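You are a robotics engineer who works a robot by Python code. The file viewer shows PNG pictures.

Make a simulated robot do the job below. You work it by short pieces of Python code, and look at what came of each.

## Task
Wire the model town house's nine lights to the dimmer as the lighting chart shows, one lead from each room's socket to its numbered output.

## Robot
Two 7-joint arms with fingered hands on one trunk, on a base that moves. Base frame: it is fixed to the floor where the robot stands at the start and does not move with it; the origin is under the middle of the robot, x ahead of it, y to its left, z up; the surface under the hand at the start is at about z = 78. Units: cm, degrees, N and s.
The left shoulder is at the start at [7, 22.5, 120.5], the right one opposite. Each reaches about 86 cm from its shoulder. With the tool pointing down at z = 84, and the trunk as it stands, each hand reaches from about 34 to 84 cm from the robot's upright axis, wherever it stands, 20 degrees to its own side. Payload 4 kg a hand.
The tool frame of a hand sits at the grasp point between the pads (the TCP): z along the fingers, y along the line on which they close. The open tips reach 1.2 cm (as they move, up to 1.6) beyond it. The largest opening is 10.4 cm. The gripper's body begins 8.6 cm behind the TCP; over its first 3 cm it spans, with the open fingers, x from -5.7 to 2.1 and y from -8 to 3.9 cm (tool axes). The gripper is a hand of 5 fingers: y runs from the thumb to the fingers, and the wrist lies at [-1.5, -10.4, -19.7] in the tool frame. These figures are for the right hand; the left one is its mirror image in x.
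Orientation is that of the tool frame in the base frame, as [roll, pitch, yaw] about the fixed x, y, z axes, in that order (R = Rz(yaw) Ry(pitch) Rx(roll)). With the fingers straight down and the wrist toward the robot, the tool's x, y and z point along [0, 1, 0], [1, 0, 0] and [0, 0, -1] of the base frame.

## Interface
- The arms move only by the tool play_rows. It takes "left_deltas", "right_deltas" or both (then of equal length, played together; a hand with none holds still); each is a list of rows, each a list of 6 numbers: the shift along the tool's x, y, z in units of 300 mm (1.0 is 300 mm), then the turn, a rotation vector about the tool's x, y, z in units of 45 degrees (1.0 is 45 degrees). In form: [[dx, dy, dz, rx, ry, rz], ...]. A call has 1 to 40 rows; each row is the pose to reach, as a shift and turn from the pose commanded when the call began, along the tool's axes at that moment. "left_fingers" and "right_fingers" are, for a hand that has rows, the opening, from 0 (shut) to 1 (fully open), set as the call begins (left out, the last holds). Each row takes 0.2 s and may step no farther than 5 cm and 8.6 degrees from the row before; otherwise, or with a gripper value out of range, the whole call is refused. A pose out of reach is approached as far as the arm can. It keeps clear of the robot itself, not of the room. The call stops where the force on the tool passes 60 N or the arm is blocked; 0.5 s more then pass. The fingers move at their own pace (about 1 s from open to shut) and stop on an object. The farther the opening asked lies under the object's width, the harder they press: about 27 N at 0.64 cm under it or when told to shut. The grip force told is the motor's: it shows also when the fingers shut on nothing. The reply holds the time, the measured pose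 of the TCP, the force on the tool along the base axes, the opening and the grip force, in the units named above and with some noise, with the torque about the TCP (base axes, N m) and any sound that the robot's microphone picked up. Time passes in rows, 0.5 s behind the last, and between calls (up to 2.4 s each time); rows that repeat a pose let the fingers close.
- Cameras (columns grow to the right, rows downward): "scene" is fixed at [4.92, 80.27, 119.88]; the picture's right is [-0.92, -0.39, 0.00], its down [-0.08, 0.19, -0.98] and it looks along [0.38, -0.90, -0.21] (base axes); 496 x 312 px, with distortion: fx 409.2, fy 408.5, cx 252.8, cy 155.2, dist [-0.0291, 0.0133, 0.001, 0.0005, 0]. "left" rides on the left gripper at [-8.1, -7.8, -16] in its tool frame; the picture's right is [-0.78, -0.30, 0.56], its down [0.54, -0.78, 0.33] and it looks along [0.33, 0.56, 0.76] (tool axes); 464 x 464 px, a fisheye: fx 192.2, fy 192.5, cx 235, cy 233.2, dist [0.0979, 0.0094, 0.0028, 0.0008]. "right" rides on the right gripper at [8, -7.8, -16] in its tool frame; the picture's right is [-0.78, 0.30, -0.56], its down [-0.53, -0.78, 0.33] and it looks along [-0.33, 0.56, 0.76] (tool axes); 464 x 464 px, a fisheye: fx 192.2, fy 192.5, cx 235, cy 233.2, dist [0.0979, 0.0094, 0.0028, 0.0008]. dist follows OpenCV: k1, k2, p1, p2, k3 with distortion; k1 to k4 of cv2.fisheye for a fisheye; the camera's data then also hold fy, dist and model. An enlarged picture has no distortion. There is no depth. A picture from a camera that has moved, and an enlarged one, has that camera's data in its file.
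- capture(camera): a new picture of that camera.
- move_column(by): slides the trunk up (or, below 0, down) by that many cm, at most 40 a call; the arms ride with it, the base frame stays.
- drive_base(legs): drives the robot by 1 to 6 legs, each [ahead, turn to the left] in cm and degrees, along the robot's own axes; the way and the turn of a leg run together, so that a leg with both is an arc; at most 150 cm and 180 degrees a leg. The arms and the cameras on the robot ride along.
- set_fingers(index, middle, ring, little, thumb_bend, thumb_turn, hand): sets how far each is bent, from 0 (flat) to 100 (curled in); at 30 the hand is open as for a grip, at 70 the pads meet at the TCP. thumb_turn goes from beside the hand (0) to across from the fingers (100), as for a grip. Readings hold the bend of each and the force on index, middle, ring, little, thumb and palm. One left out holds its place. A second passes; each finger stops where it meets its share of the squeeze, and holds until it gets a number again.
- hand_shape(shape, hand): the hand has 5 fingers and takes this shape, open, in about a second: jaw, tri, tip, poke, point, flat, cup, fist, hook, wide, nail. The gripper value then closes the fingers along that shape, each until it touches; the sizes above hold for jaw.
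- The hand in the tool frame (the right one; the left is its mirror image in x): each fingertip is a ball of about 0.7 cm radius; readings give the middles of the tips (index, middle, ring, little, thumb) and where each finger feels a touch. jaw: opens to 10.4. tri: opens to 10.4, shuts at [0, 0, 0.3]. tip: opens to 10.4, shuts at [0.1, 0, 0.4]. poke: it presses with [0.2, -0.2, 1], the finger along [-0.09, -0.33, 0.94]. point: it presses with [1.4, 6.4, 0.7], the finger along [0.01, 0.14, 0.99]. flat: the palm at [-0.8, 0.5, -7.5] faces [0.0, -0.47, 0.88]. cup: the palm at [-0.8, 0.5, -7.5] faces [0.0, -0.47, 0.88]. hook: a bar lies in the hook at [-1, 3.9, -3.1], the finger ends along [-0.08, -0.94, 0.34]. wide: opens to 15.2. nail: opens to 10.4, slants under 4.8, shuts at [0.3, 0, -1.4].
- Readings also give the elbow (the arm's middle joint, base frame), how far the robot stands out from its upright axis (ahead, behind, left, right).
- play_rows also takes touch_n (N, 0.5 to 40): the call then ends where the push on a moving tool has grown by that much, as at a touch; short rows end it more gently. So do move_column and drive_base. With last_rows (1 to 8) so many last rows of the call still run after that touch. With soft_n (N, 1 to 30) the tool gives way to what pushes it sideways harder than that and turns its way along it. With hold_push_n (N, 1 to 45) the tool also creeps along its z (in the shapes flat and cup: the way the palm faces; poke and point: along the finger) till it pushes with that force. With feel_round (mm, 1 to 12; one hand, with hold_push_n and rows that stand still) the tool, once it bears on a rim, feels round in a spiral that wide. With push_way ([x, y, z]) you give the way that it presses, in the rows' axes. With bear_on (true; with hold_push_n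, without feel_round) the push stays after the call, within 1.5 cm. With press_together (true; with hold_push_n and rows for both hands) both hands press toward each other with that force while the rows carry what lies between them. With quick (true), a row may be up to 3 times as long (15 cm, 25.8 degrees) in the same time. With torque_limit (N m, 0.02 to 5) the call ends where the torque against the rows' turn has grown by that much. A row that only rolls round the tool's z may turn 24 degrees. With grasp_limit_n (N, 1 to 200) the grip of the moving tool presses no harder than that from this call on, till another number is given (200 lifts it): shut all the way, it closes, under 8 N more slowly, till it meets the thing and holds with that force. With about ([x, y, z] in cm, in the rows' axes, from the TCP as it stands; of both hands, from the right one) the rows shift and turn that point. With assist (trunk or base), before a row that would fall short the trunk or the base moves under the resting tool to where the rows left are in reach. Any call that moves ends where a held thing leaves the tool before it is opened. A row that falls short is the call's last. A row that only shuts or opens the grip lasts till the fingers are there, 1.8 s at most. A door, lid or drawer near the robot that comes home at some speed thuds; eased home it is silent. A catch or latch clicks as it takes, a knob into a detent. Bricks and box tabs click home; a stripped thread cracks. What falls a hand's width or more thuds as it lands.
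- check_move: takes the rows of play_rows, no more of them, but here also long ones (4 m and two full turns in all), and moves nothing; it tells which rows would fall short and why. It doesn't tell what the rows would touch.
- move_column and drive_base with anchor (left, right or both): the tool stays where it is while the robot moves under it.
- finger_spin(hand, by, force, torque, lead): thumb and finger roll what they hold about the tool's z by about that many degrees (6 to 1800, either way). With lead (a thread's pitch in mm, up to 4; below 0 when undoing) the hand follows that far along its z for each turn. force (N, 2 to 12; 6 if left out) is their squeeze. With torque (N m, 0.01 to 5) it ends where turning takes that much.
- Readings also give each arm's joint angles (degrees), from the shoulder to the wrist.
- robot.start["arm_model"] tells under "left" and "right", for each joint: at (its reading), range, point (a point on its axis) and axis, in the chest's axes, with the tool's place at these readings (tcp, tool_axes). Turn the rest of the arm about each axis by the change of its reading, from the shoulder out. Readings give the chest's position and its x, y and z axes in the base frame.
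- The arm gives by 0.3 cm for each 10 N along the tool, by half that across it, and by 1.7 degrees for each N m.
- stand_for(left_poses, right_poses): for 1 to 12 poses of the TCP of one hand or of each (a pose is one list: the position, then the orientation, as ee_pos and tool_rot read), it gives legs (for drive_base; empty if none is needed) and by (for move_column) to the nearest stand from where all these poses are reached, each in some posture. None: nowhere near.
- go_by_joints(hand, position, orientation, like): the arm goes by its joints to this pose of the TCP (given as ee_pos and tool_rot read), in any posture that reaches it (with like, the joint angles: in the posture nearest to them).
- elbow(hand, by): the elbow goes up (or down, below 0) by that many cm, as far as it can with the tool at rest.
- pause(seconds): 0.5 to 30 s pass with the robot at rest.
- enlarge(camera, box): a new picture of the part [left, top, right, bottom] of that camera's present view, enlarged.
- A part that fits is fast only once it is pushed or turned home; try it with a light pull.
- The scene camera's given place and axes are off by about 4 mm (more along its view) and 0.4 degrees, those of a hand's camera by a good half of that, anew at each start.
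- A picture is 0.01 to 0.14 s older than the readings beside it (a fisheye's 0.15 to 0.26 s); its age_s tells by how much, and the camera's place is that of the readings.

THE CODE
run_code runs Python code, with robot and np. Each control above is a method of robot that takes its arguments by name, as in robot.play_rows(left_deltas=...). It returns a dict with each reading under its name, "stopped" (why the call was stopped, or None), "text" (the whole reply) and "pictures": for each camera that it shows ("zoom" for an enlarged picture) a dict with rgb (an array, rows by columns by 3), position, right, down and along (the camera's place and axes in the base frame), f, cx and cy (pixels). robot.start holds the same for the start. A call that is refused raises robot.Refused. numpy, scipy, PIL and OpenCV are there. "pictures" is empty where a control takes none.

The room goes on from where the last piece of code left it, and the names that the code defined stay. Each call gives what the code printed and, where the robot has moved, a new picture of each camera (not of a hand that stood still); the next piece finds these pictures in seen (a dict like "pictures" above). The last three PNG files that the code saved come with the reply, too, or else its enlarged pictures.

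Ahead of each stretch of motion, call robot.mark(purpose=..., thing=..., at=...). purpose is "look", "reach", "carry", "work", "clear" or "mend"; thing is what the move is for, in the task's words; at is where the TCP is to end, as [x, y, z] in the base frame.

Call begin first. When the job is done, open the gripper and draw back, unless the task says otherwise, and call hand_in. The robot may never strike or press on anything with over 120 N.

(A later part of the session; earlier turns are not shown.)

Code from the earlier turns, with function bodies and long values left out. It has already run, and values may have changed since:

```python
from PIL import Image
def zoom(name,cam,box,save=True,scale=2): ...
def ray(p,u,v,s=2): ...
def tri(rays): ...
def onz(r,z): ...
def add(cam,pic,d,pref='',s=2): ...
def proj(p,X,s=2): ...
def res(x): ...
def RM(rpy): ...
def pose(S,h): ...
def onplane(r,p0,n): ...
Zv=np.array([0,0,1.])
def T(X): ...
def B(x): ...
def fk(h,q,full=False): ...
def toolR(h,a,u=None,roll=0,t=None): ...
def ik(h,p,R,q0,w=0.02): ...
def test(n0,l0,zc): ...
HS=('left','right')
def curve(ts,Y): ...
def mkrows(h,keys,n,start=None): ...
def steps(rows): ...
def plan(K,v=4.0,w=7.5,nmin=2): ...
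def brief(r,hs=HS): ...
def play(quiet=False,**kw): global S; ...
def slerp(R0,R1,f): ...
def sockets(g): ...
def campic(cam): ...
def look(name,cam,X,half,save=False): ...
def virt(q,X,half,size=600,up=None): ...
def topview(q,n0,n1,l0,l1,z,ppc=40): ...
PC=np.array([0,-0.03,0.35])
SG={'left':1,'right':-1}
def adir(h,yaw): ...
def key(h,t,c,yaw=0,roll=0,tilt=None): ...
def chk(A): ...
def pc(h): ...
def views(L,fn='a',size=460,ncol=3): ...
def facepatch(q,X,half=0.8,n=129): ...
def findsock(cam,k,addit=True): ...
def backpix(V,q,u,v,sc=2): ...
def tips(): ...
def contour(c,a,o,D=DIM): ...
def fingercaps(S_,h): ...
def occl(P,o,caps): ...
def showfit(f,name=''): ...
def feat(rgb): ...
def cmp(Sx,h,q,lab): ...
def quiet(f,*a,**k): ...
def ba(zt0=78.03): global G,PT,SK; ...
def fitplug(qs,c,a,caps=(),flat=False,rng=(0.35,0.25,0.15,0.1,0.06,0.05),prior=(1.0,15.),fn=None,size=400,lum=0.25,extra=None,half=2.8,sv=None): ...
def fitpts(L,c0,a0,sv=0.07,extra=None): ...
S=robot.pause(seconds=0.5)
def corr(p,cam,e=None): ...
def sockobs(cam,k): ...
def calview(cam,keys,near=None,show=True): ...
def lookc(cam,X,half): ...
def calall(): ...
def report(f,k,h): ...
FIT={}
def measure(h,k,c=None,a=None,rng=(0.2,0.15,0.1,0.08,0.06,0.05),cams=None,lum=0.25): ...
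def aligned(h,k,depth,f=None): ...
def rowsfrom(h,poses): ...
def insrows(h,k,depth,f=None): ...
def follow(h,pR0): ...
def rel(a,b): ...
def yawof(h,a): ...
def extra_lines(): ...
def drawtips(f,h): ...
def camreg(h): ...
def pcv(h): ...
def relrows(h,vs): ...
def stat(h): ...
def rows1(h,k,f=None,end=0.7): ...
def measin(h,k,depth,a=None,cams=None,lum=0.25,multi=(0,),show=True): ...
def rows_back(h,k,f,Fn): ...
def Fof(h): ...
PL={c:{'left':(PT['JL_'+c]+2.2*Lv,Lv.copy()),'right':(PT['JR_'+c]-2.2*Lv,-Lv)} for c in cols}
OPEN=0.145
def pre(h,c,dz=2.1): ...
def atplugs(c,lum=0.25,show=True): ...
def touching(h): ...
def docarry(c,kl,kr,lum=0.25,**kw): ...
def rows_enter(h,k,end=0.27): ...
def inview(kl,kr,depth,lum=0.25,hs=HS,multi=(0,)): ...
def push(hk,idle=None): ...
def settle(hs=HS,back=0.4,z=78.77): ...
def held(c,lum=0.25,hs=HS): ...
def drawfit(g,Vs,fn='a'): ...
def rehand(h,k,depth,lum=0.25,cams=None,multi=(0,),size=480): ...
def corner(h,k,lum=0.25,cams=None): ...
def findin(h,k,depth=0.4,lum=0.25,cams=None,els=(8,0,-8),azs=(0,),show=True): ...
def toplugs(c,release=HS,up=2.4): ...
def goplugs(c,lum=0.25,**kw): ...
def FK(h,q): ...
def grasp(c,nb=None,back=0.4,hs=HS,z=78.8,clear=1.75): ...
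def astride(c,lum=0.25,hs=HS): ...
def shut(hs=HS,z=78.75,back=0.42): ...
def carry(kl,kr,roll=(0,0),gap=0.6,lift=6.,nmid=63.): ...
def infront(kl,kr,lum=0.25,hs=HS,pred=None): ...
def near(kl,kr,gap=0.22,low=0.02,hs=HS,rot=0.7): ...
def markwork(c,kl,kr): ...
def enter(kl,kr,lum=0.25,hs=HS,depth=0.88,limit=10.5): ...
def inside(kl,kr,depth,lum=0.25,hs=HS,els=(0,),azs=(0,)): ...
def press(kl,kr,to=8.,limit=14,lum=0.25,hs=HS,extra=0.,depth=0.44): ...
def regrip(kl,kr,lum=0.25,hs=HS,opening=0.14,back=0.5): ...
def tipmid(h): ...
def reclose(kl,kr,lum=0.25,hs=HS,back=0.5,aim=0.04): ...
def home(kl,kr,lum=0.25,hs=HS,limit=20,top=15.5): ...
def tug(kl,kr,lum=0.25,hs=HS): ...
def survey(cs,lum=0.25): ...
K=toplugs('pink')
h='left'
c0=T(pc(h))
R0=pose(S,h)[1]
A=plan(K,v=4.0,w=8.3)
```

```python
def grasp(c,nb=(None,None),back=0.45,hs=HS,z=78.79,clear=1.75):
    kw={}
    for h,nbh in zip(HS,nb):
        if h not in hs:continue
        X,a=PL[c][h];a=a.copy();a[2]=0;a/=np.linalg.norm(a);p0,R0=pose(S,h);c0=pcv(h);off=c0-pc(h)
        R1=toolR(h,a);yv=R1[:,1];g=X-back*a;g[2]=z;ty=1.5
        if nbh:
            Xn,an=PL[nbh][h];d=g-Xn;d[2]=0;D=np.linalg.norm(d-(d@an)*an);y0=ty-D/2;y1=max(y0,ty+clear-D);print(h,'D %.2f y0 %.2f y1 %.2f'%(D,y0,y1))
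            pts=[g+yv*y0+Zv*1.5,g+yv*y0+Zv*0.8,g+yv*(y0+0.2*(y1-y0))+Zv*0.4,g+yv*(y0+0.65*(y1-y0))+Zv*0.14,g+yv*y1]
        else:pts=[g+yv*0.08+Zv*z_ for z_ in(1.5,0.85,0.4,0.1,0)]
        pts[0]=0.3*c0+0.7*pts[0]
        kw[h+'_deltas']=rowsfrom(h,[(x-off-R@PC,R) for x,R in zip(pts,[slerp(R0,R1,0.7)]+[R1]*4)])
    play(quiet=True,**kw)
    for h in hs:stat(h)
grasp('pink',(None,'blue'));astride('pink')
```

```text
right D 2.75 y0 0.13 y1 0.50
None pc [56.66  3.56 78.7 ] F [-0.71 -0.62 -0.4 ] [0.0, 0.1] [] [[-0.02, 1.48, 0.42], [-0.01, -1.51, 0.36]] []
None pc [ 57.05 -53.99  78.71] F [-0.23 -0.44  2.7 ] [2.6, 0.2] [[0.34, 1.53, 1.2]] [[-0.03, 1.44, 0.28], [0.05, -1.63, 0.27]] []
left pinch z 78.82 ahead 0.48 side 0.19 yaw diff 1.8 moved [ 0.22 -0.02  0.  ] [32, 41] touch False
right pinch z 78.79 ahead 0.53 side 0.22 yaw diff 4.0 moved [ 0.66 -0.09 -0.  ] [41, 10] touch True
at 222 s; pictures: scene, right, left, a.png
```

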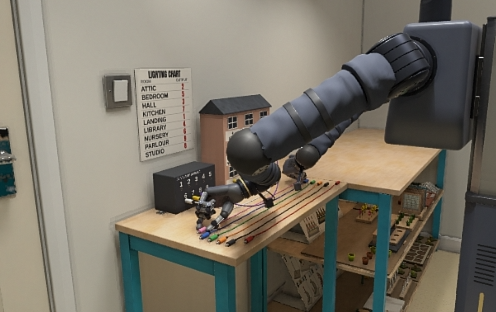

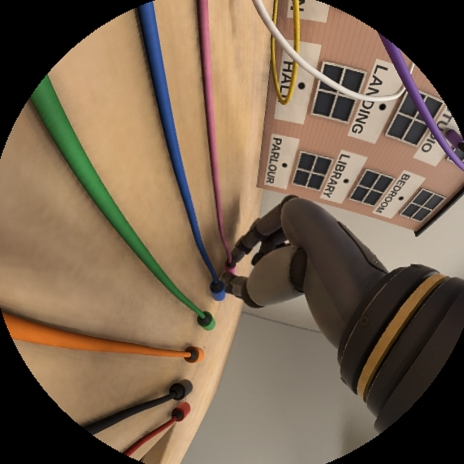

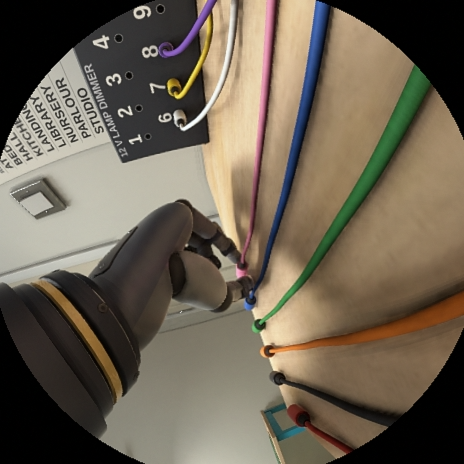

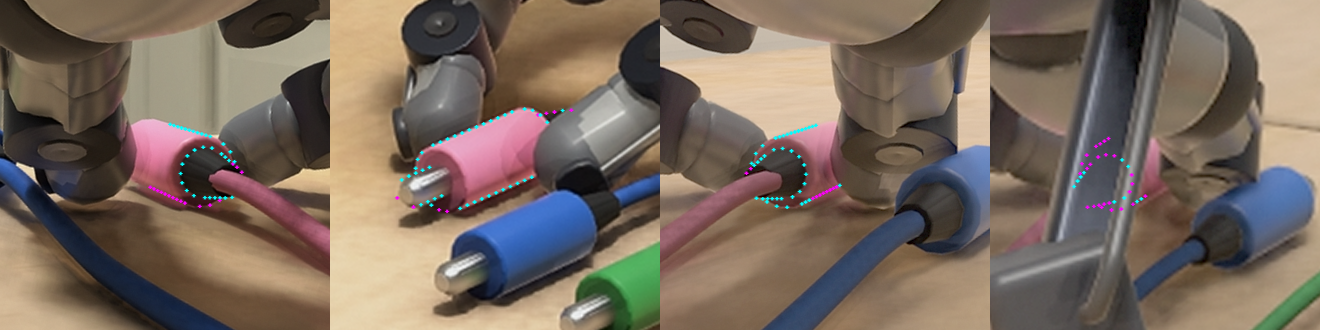

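```python
shut(z=78.73,back=0.48);held('pink')
```

```text
None pc [56.61  3.65 78.76] F [0.49 0.19 3.34] [8.2, 5.2] [[-0.15, 0.91, 0.77], [-0.15, -0.66, 0.38]] [[-0.08, 0.98, 0.5], [-0.02, -1.24, 0.31]] []
None pc [ 57.15 -53.91  78.82] F [0.69 0.41 3.59] [8.0, 5.3] [[0.23, 0.92, 0.85], [0.06, -0.46, 0.42]] [[0.03, 1.1, 0.53], [-0.03, -1.12, 0.38]] []
left ahead 0.47 side -0.06 up -0.22 yaw diff 1.0 [30, 34]
right ahead 0.55 side 0.17 up -0.24 yaw diff -0.4 [33, 6]
at 224 s; pictures: scene, right, left, a.png
```

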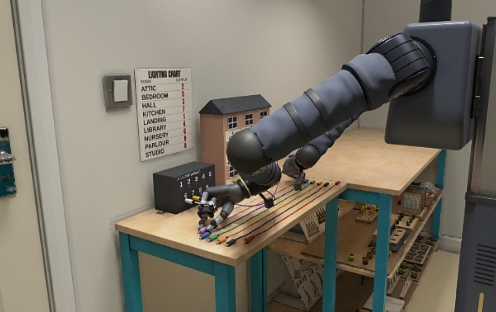

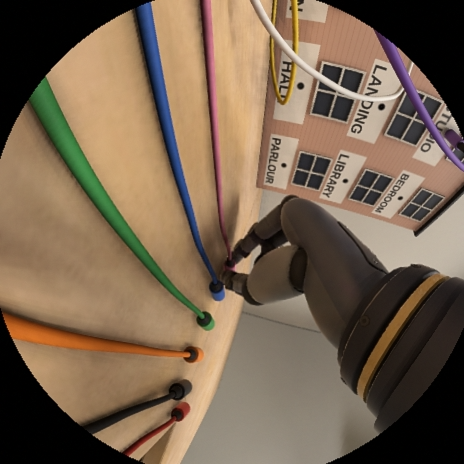

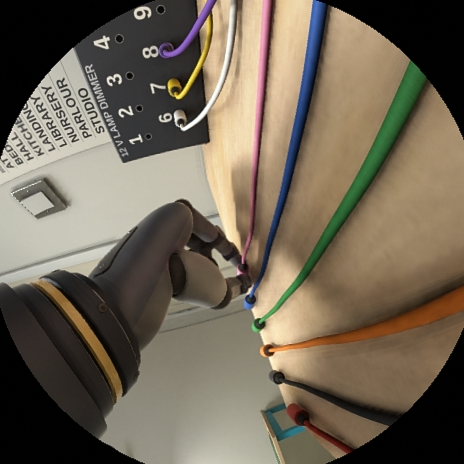

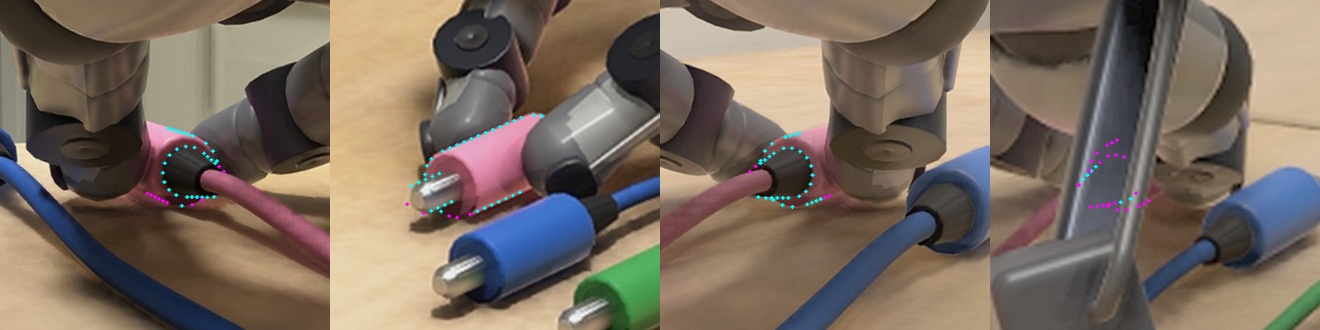

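```python
docarry('pink','D9','PARLOUR',roll=(3,0))
for h in HS:print(S[h+'_joint angles'])
```

```text
22 rows; every row is in reach
None pc [ 68.28 -16.74  81.37] F [-0.97 -0.26  0.4 ] [4.3, 4.4] [[-0.21, 0.53, 0.47], [-0.06, -0.74, 0.39]] [[-0.1, 0.82, 0.43], [-0.02, -1.24, 0.34]] []
None pc [ 68.07 -51.28  81.64] F [0.51 1.2  0.2 ] [3.9, 4.1] [[0.2, 0.58, 0.49], [0.1, -0.52, 0.4]] [[0.03, 1.1, 0.53], [-0.03, -1.12, 0.38]] []
left D9 tip->socket [0.64, 0.1, 0.15] az 0.6 el 0.3 ahead 0.45 up -0.22 side -0.11 [38, 36, 14] sh [ 0.01  0.02 -0.   -0.01 -0.03 -0.02] [0.025, 0.025, 0.035]
right PARLOUR tip->socket [0.74, 0.13, 0.07] az 1.9 el -0.2 ahead 0.46 up -0.28 side 0.15 [42, 32] sh [ 0.    0.02 -0.   -0.02] [0.025, 0.025]
[64.1, 42.1, -100.4, 89.4, -24.8, -12.6, 35.5]
[47.9, 50.3, -71.8, 80.6, -57.4, 16.5, 50.6]
at 229 s; pictures: scene, right, left, a.png
```

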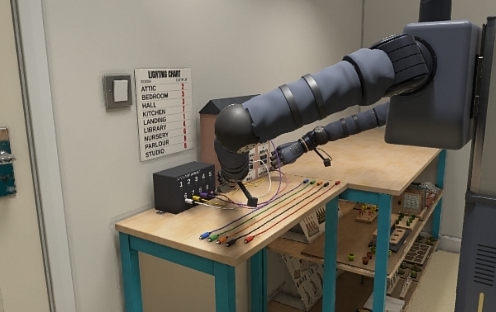

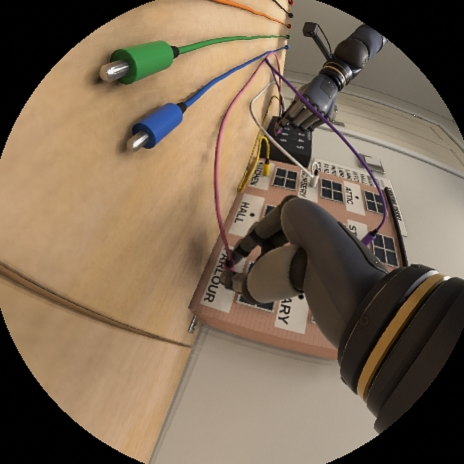

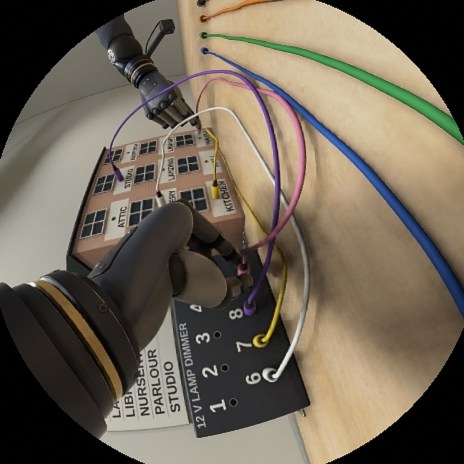

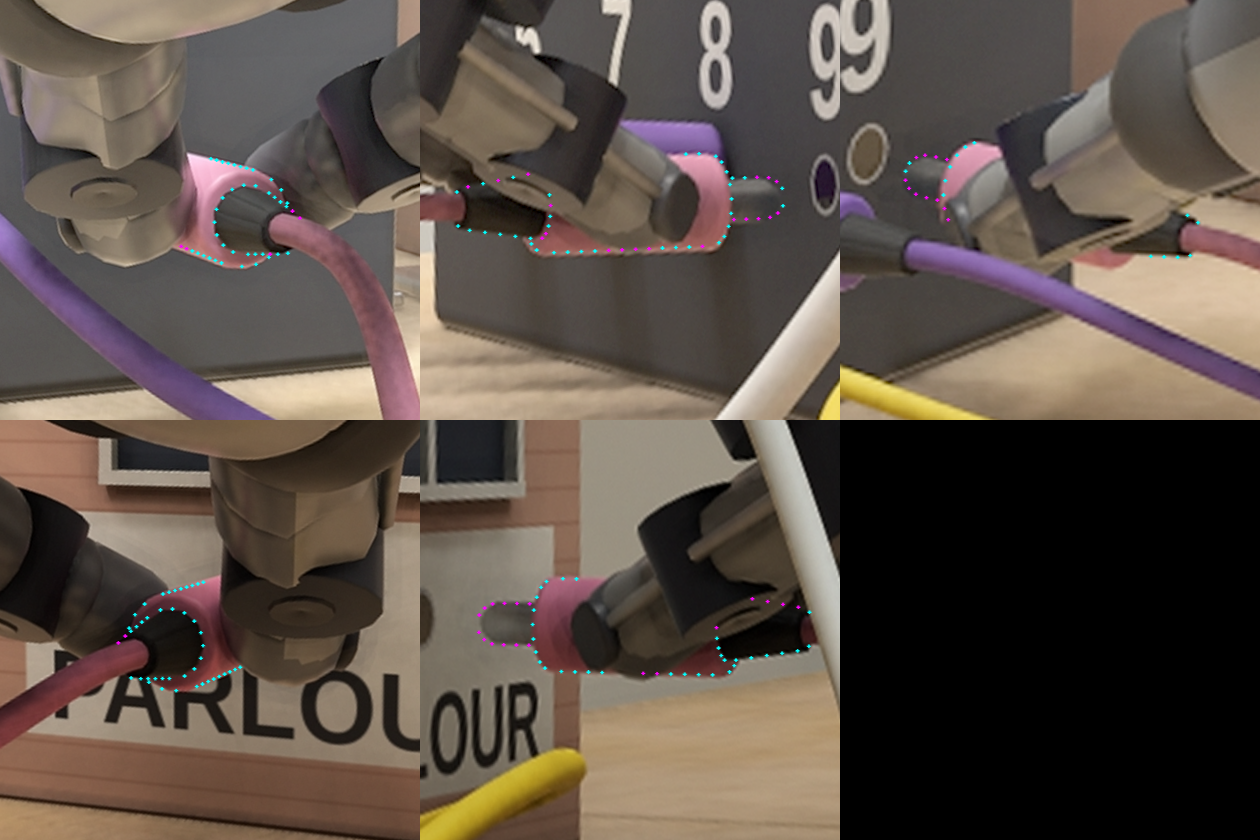

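```python
markwork('pink','D9','PARLOUR');near('D9','PARLOUR');infront('D9','PARLOUR')
```

```text
None pc [ 68.88 -16.53  81.56] F [ 0.08  0.12 -0.6 ] [4.3, 4.5] [[-0.19, 0.48, 0.55], [-0.07, -0.7, 0.42]] [[-0.1, 0.82, 0.43], [-0.02, -1.24, 0.34]] []
None pc [ 68.53 -51.1   81.6 ] F [ 0.36  0.26 -0.3 ] [3.8, 4.1] [[0.15, 0.54, 0.47], [0.09, -0.47, 0.39]] [[0.03, 1.1, 0.53], [-0.03, -1.12, 0.38]] []
left D9 tip->socket [0.23, -0.13, 0.21] az 1.0 el -1.5 ahead 0.43 up -0.26 side -0.14 [36, 33, 15] sh [ 0.01  0.02 -0.01 -0.   -0.03 -0.04] [0.025, 0.025, 0.035]
right PARLOUR tip->socket [0.11, -0.03, 0.08] az 2.2 el -0.2 ahead 0.48 up -0.28 side 0.16 [39, 36] sh [ 0.    0.01 -0.   -0.01] [0.025, 0.025]
at 230 s; pictures: scene, right, left, a.png
```

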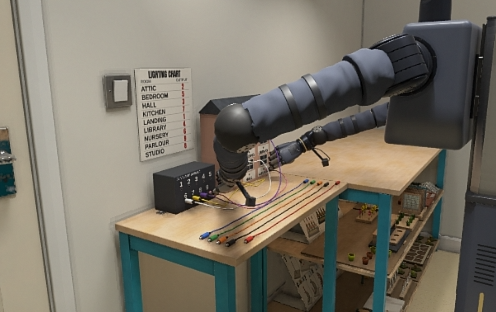

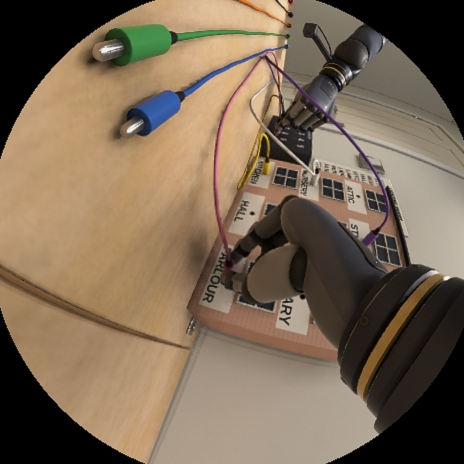

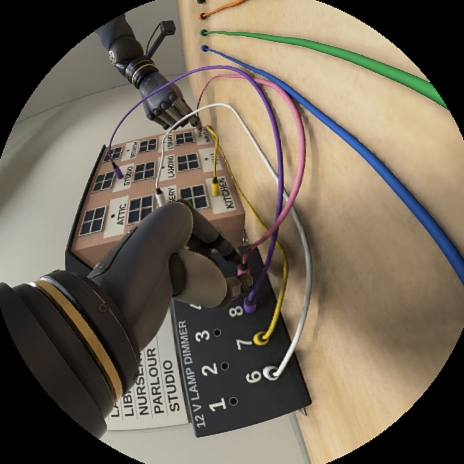

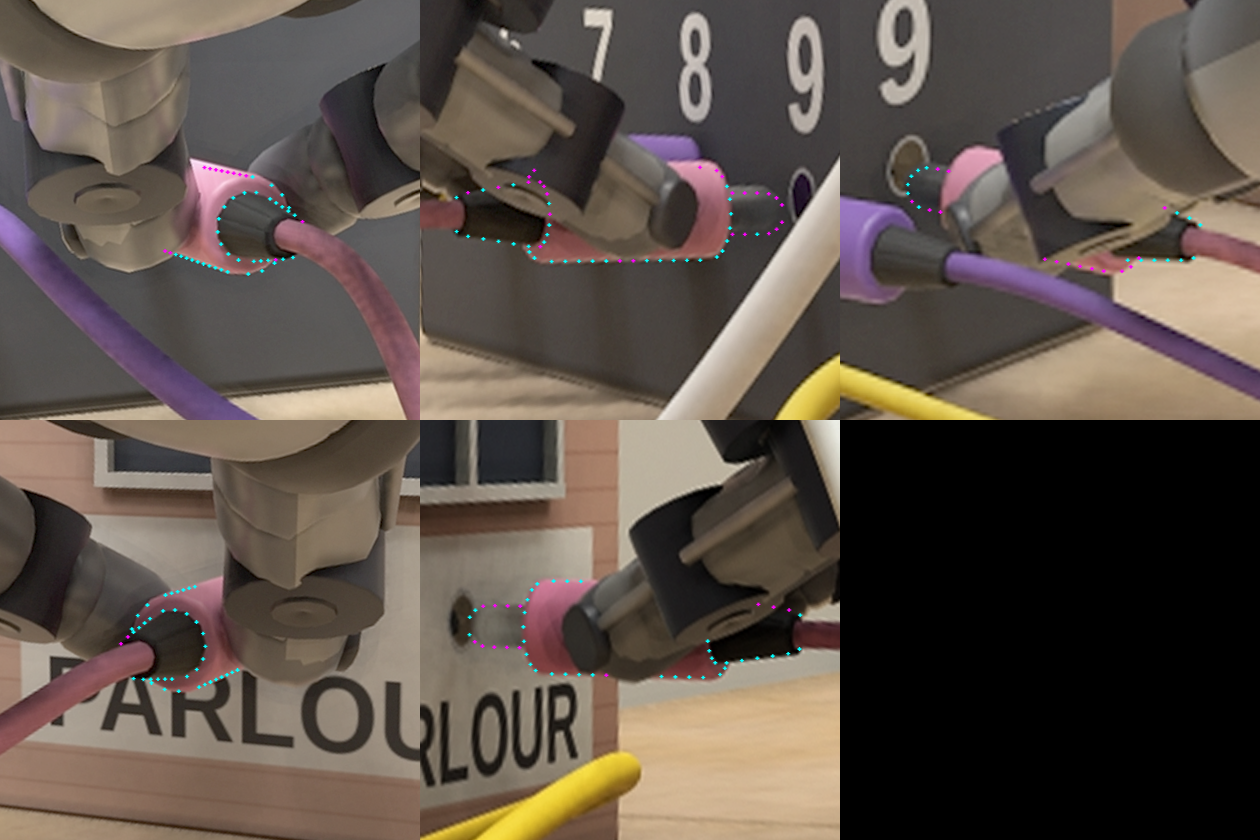

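```python
f=FIT['left'];a=B([1,np.radians(0.7),np.radians(0.4)]);a/=np.linalg.norm(a)
g=fitplug(f['qs'][:2],f['c']+Zv*0.05,a,caps=fingercaps(S,'left'),rng=(0.1,0.08,0.06,0.05),size=420,half=2.6,lum=0.5,prior=(0.2,1.));report(g,'D9','left');g['pv']=f['pv']
Image.fromarray(np.hstack(g['ims'])).save('b.png')
if abs(T(SK['D9']-g['c']-2.15*g['a'])[2]-0.1)<0.05:
    FIT['left']=g;enter('D9','PARLOUR',depth=1.0)
```

```text
left D9 tip->socket [0.24, -0.11, 0.19] az 0.7 el -1.1 c-pinch [0.17, 0.08, -0.49] sd [0.03 0.03 0.02 0.77 0.37] [37, 34] sh [-0.    0.01  0.   -0.01]
at 230 s; pictures: b.png
```

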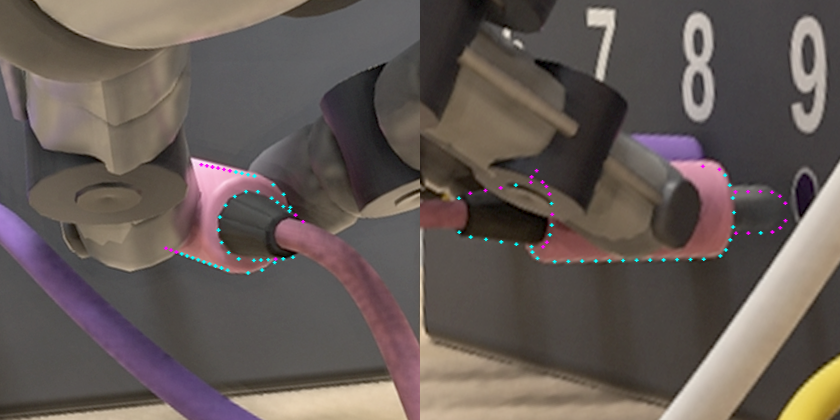

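```python
g['c']=g['c']+Zv*0.03;FIT['left']=g;enter('D9','PARLOUR',depth=1.0)
```

```text
None pc [ 69.52 -16.77  81.64] F [-5.18 -0.56  0.  ] [11.3, 10.8] [[-0.22, 0.55, 0.52], [-0.31, -0.68, 0.36]] [[-0.05, 0.88, 0.39], [-0.07, -1.18, 0.27]] []
None pc [ 69.42 -51.04  81.73] F [-4.5   0.26 -0.1 ] [11.0, 11.0] [[0.19, 0.59, 0.57], [0.15, -0.5, 0.28]] [[0.07, 0.98, 0.38], [0.09, -0.95, 0.25]] []
left D9 depth 0.31 az 0.4 el -2.7 ahead 0.21 up -0.32 side -0.17 [32, 33, 9] [74]
right PARLOUR depth 0.47 az -2.0 el -0.6 ahead 0.25 up -0.31 side 0.14 [37, 35] [72]
at 232 s; pictures: scene, right, left, a.png
```

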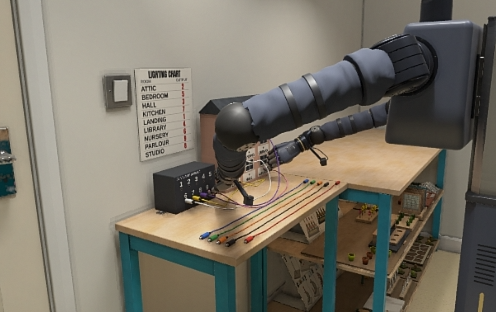

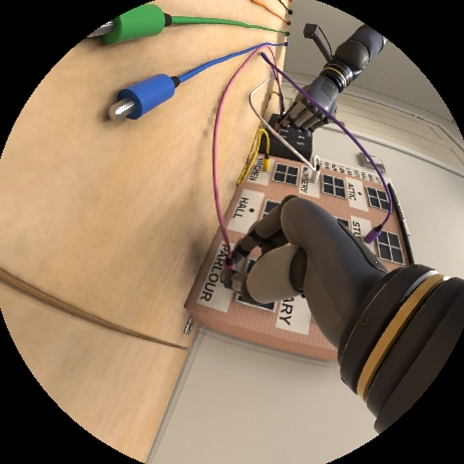

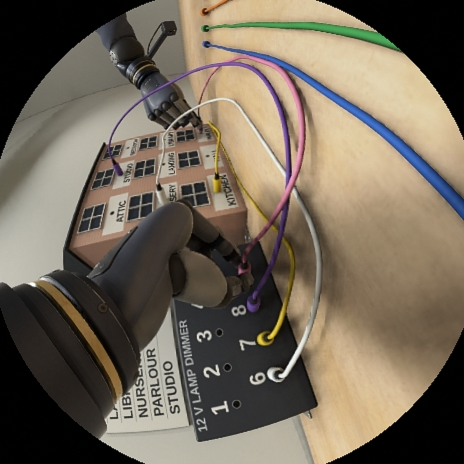

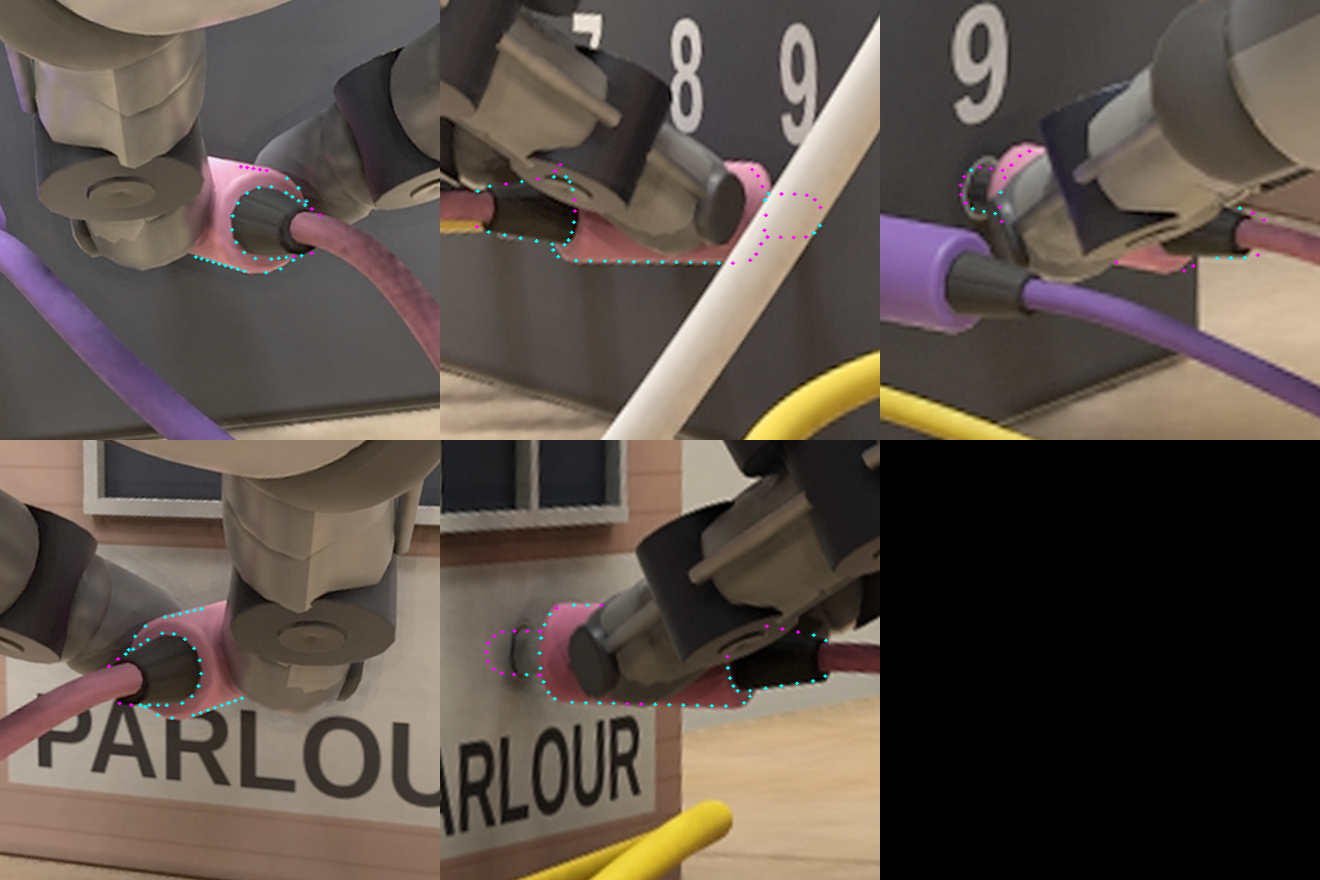

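```python
def press(kl,kr,to=8.,limit=14,lum=0.25,hs=HS,extra=0.,depth=0.44):
    kw={}
    for h,k in zip(HS,(kl,kr)):
        if h not in hs:continue
        f=FIT[h];a=T(f['a']);L_=1.85+f['ahead'];F=max(0,-Fof(h)[0]);go=max(0,to-F)*0.1+extra
        cor=np.array([0,np.clip(a[1]*L_*0.55,-.2,.2)+SG[h]*0.08*go,np.clip(a[2]*L_*0.8,-.35,0.35 if f['up']>-0.17 else 0.0)])
        kw[h]=(cor,go,int(np.clip(go/0.18+1,2,8)))
    n=max(v[2] for v in kw.values());ws=(np.arange(1,n+1)/n)**1.25
    play(quiet=True,**{h+'_deltas':relrows(h,[cor*min(1,(i+1)/2)+np.array([go*w,0,0]) for i,w in enumerate(ws)]) for h,(cor,go,_) in kw.items()},grasp_limit_n=limit)
    for h in hs:stat(h)
    inside(kl,kr,depth,lum,hs)
press('D9','PARLOUR',to=7.3,limit=12)
```

```text
None pc [ 69.6  -16.66  81.71] F [-6.53 -0.38  1.3 ] [12.3, 12.1] [[-0.25, 0.58, 0.55], [-0.28, -0.65, 0.34]] [[-0.08, 0.96, 0.48], [-0.07, -1.12, 0.33]] []
None pc [ 69.58 -51.07  81.83] F [-8.14  1.38  0.5 ] [12.8, 12.3] [[0.17, 0.66, 0.48], [0.22, -0.51, 0.38]] [[0.07, 0.98, 0.38], [0.09, -0.95, 0.25]] []
left D9 depth 0.35 az 2.9 el -2.2 ahead 0.20 up -0.33 side -0.15 [34, 28, 11] [73]
right PARLOUR depth 0.54 az -0.1 el -1.3 ahead 0.27 up -0.32 side 0.16 [39, 38] [77]
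at 232 s; pictures: scene, a.png
```

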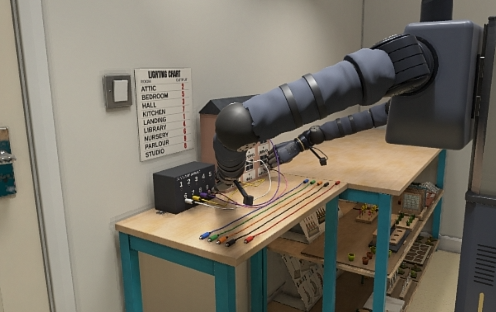

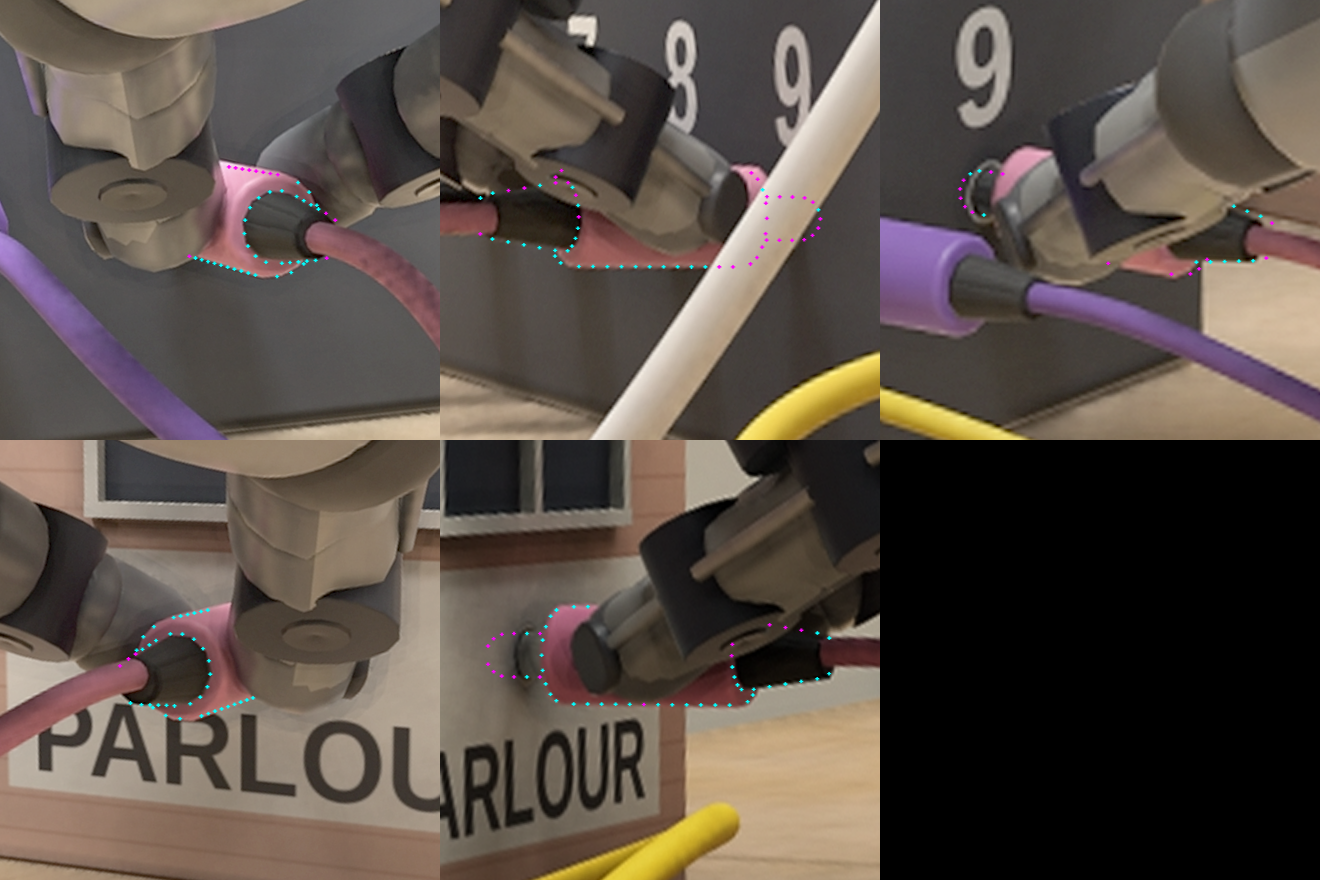

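```python
press('D9','PARLOUR',to=8.3,limit=12.5,hs=('left',))
```

```text
stopped in row 2 (left hand): the held thing left the tool; the commanded pose is now the measured one pc [ 69.99 -17.05  81.74] F [-1.61 -1.89  1.  ] [0.0, 0.0] [] [[-0.3, 0.07, 0.26], [0.58, -0.1, -0.08]] ['stopped in row 2 (left hand): the held thing left the tool; the commanded pose is now the measured one']
left D9 depth 0.41 az 2.5 el 2.8 ahead -0.33 up -0.47 side -0.60 [5, 10, 9] [24]
at 234 s; pictures: scene, left, a.png
```

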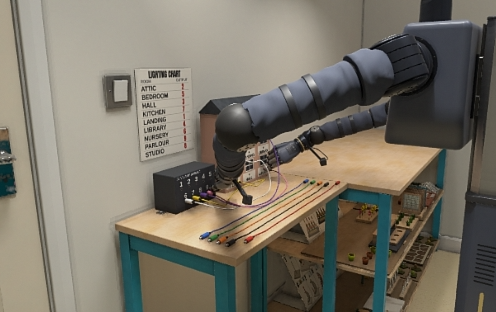

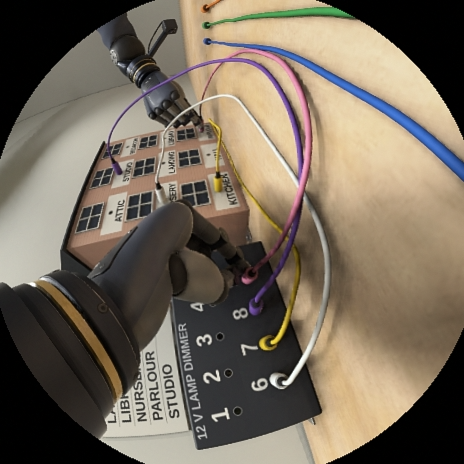

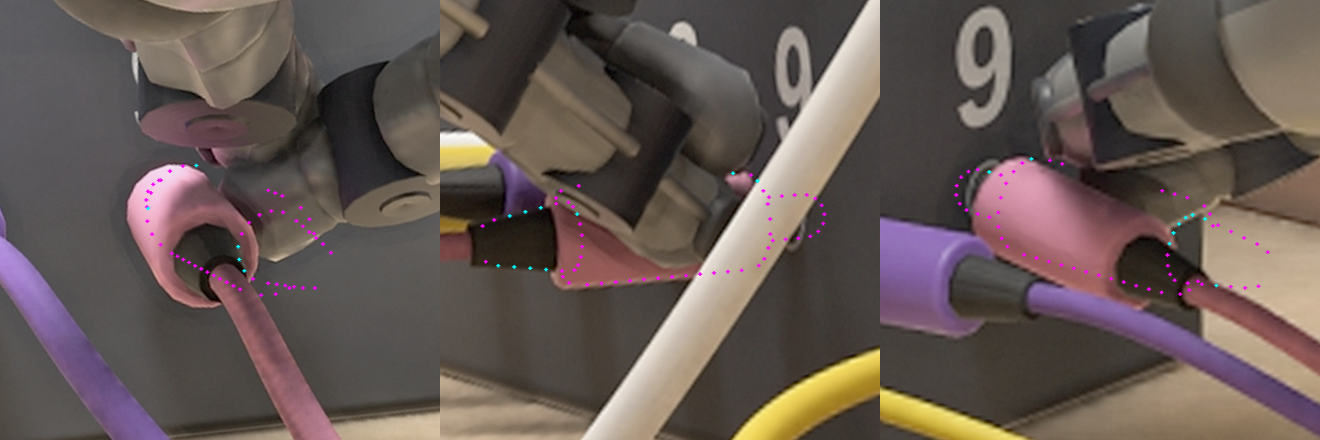

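```python
f=findin('left','D9',(0.38,0.5),cams=['left','scene','right'],els=(5,10),azs=(-8,-15));print(T(f['c']),T(f['pv']),S['left_fingertips'][0],S['left_fingertips'][4])
Image.fromarray(np.hstack(f['ims'])).save('a.png');stat('right')
```

```text
left D9 depth 0.42 az -10.3 el 4.8 ahead -0.52 up -0.49 side -1.06 [49, 48, 25] [118, 119, 122, 121, 121, 119, 118, 122]
[ 69.76 -16.16  81.07] [ 70.05 -17.18  81.65] [-0.3, 0.07, 0.26] [0.58, -0.1, -0.08]
stopped in row 2 (left hand): the held thing left the tool; the commanded pose is now the measured one pc [ 69.55 -50.99  81.66] F [-4.7   0.23  0.  ] [11.5, 11.5] [[0.1, 0.63, 0.51], [0.19, -0.57, 0.46]] [[0.07, 0.98, 0.38], [0.09, -0.95, 0.25]] ['stopped in row 2 (left hand): the held thing left the tool; the commanded pose is now the measured one']
at 234 s; pictures: a.png
```

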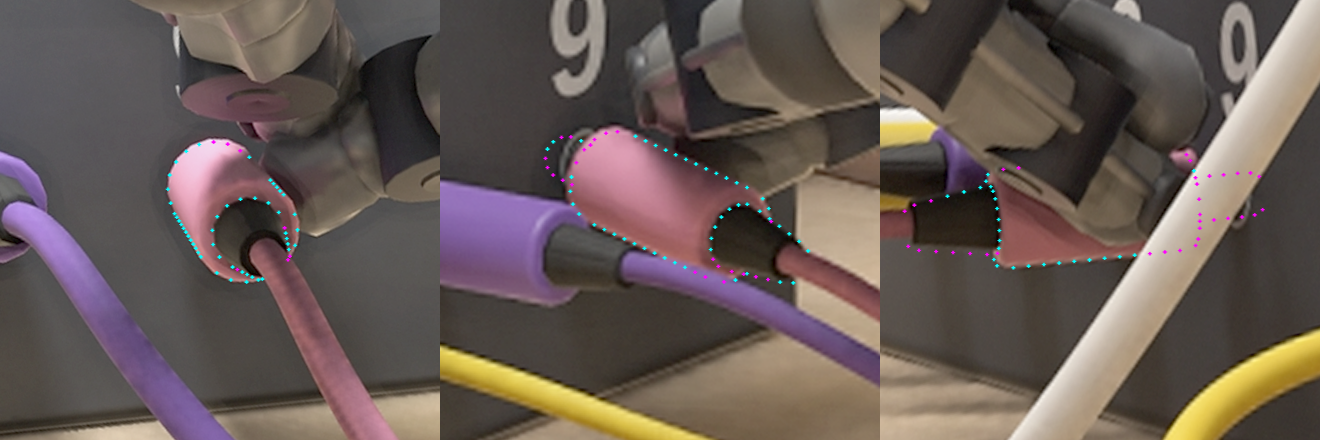

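```python
robot.mark(purpose='mend',thing='pink lead: grip its plugs anew in the sockets',at=(pose(S,'left')[0]+B([-0.8,0.9,-0.6])).tolist())
play(quiet=True,left_deltas=relrows('left',[[-0.15,0,0.3],[-0.45,0.4,0.55],[-0.7,0.85,0.55]]),left_fingers=0.03);stat('left')
quiet(calall)
f=findin('left','D9',0.42,cams=['left','scene','right'],els=(5,),azs=(-4,-10));g=findin('right','PARLOUR',0.5,cams=['right','left'])
Image.fromarray(np.hstack(f['ims'])).save('a.png');print(T(f['c']),T(f['pv']))
```

```text
None pc [ 69.38 -16.12  82.2 ] F [-0.16 -0.23  0.4 ] [0.3, 0.0] [[-0.49, 0.47, 0.8]] [[-0.13, 0.93, 0.38], [0.04, -0.88, 0.35]] []
left D9 depth 0.36 az -6.0 el 2.3 ahead 0.41 up -1.01 side 0.09 [37, 28, 38] [103, 102]
right PARLOUR depth 0.63 az -1.6 el 1.3 ahead 0.31 up -0.33 side 0.13 [36, 34] [27, 70, 15]
[ 69.67 -16.3   81.13] [ 69.24 -16.16  82.13]
at 235 s; pictures: scene, left, a.png
```

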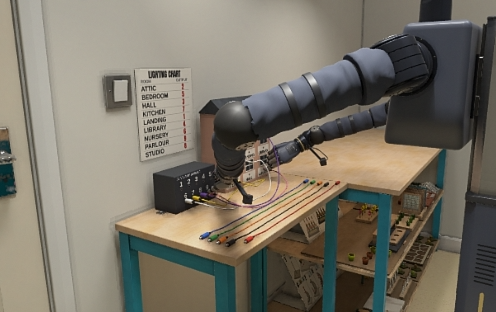

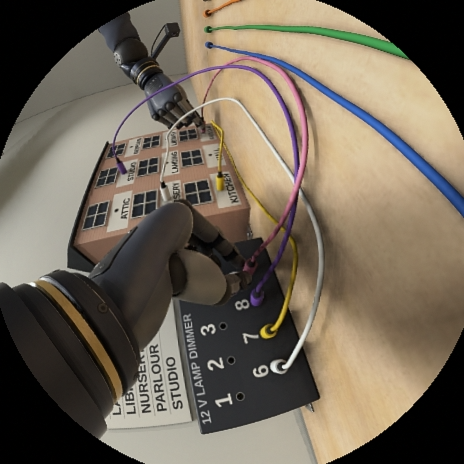

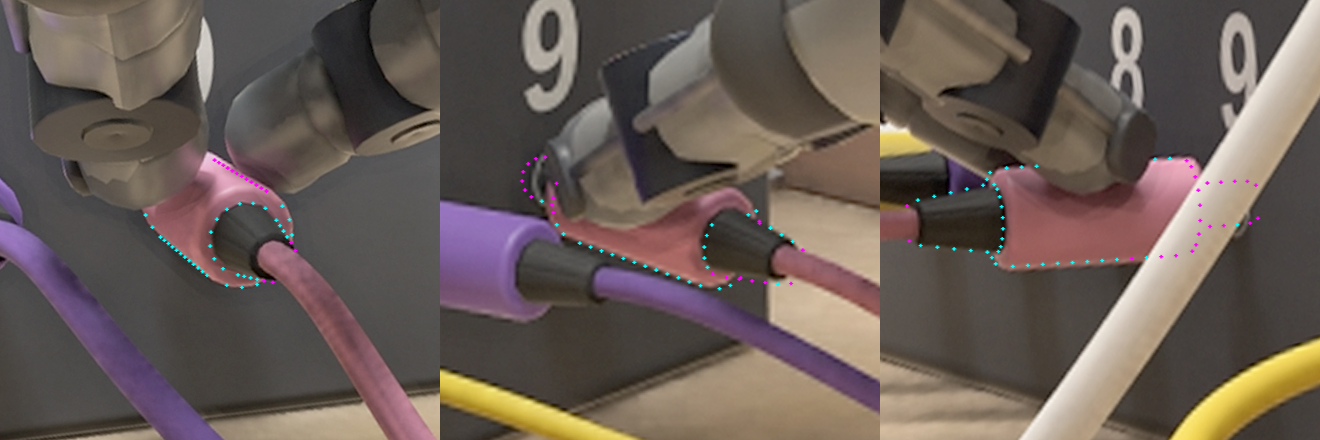

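```python
def regrip(kl,kr,lum=0.25,hs=HS,opening=0.135,back=0.5):
    kw={}
    for h in hs:
        f=FIT[h];Fh=Fof(h);d=T(f['c']-back*f['a']+0.0*Zv-f['pv'])+np.array([0.057*Fh[0],0.02*Fh[1],0.02*Fh[2]])
        kw[h+'_deltas']=relrows(h,[d*[0.6,0.3,0],d*[0.9,0.8,0.2],d*[1,1,0.7],d]);kw[h+'_fingers']=opening
    play(quiet=True,**kw)
    for h in hs:stat(h)
    inside(kl,kr,0.44,lum,hs,els=(1,6))
regrip('D9','PARLOUR')
```

```text
None pc [ 69.41 -16.09  81.12] F [-1.   -0.07  0.1 ] [0.1, 0.5] [[0.17, -2.5, 0.01]] [[-0.12, 1.33, 0.42], [0.05, -1.46, 0.29]] []
None pc [ 69.23 -50.84  81.29] F [-0.02  0.1   1.  ] [0.0, 0.1] [] [[0.05, 1.5, 0.53], [0.12, -1.49, 0.37]] []
left D9 depth 0.38 az -5.0 el 2.8 ahead 0.47 up 0.08 side 0.17 [46, 19, 8] [73, 57]
right PARLOUR depth 0.63 az -2.3 el 2.8 ahead 0.58 up 0.02 side 0.01 [39, 22] [61, 61]
at 236 s; pictures: scene, right, left, a.png
```

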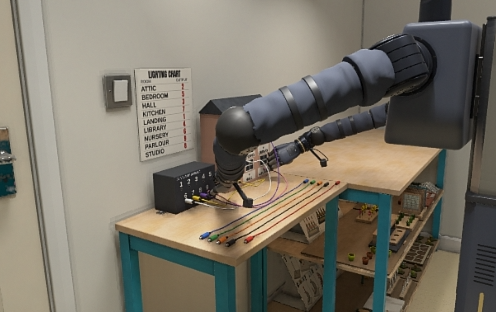

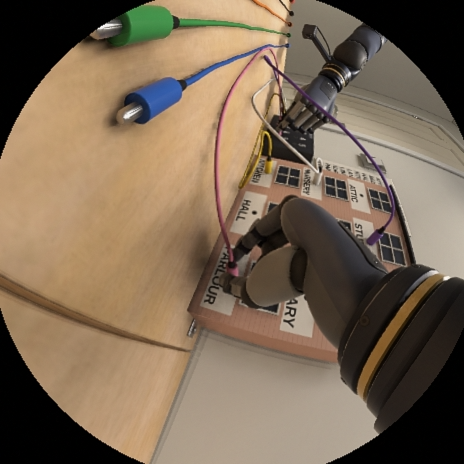

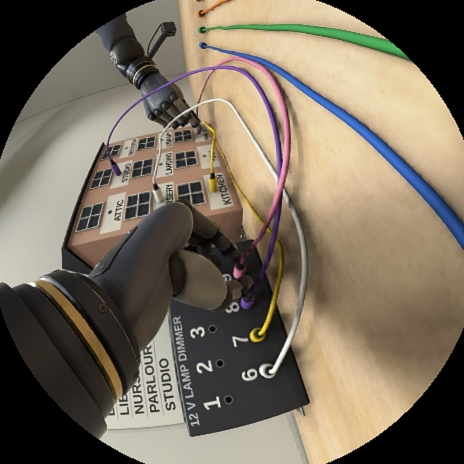

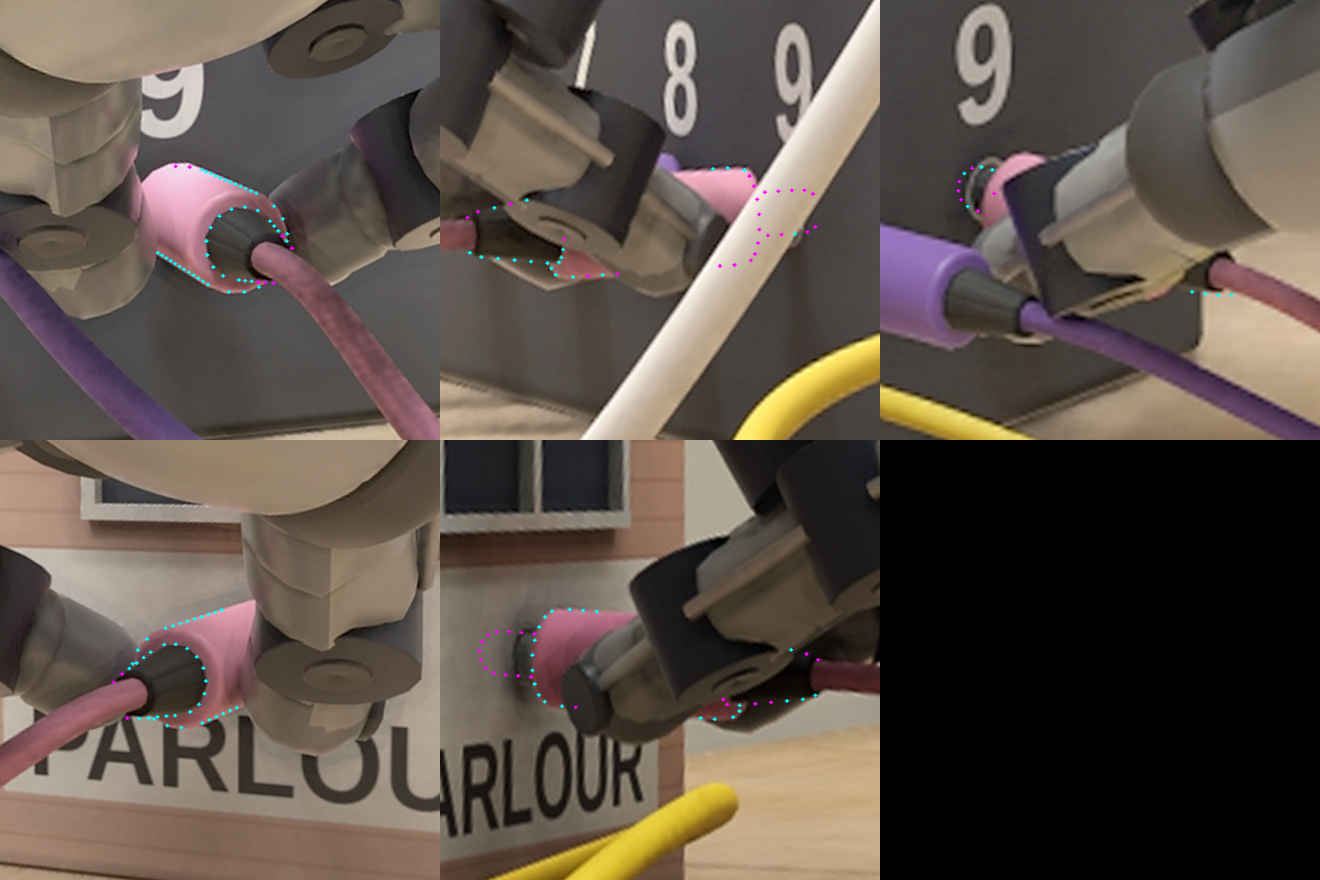

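```python
markwork('pink','D9','PARLOUR');reclose('D9','PARLOUR',aim=-0.05)
```

```text
left [-0.04 -0.11  0.12]
right [0.06 0.01 0.12]
None pc [ 69.38 -16.24  81.42] F [ 0.08 -0.98  0.12] [8.0, 7.0] [[0.02, 0.56, 0.46], [-0.07, -0.61, 0.11]] [[-0.13, 1.16, 0.42], [-0.02, -1.09, 0.31]] []
None pc [ 69.46 -50.83  81.35] F [-0.73 -0.33 -0.12] [7.5, 7.7] [[0.07, 0.5, 0.39], [0.01, -0.66, 0.32]] [[0.05, 1.01, 0.5], [0.0, -1.22, 0.33]] []
left D9 depth 0.68 az -2.4 el 2.9 ahead 0.71 up -0.07 side 0.17 [19, 10, 14] [43]
right PARLOUR depth 0.63 az -2.0 el 1.9 ahead 0.49 up -0.03 side 0.02 [36, 22] [58]
at 238 s; pictures: scene, right, left, a.png
```

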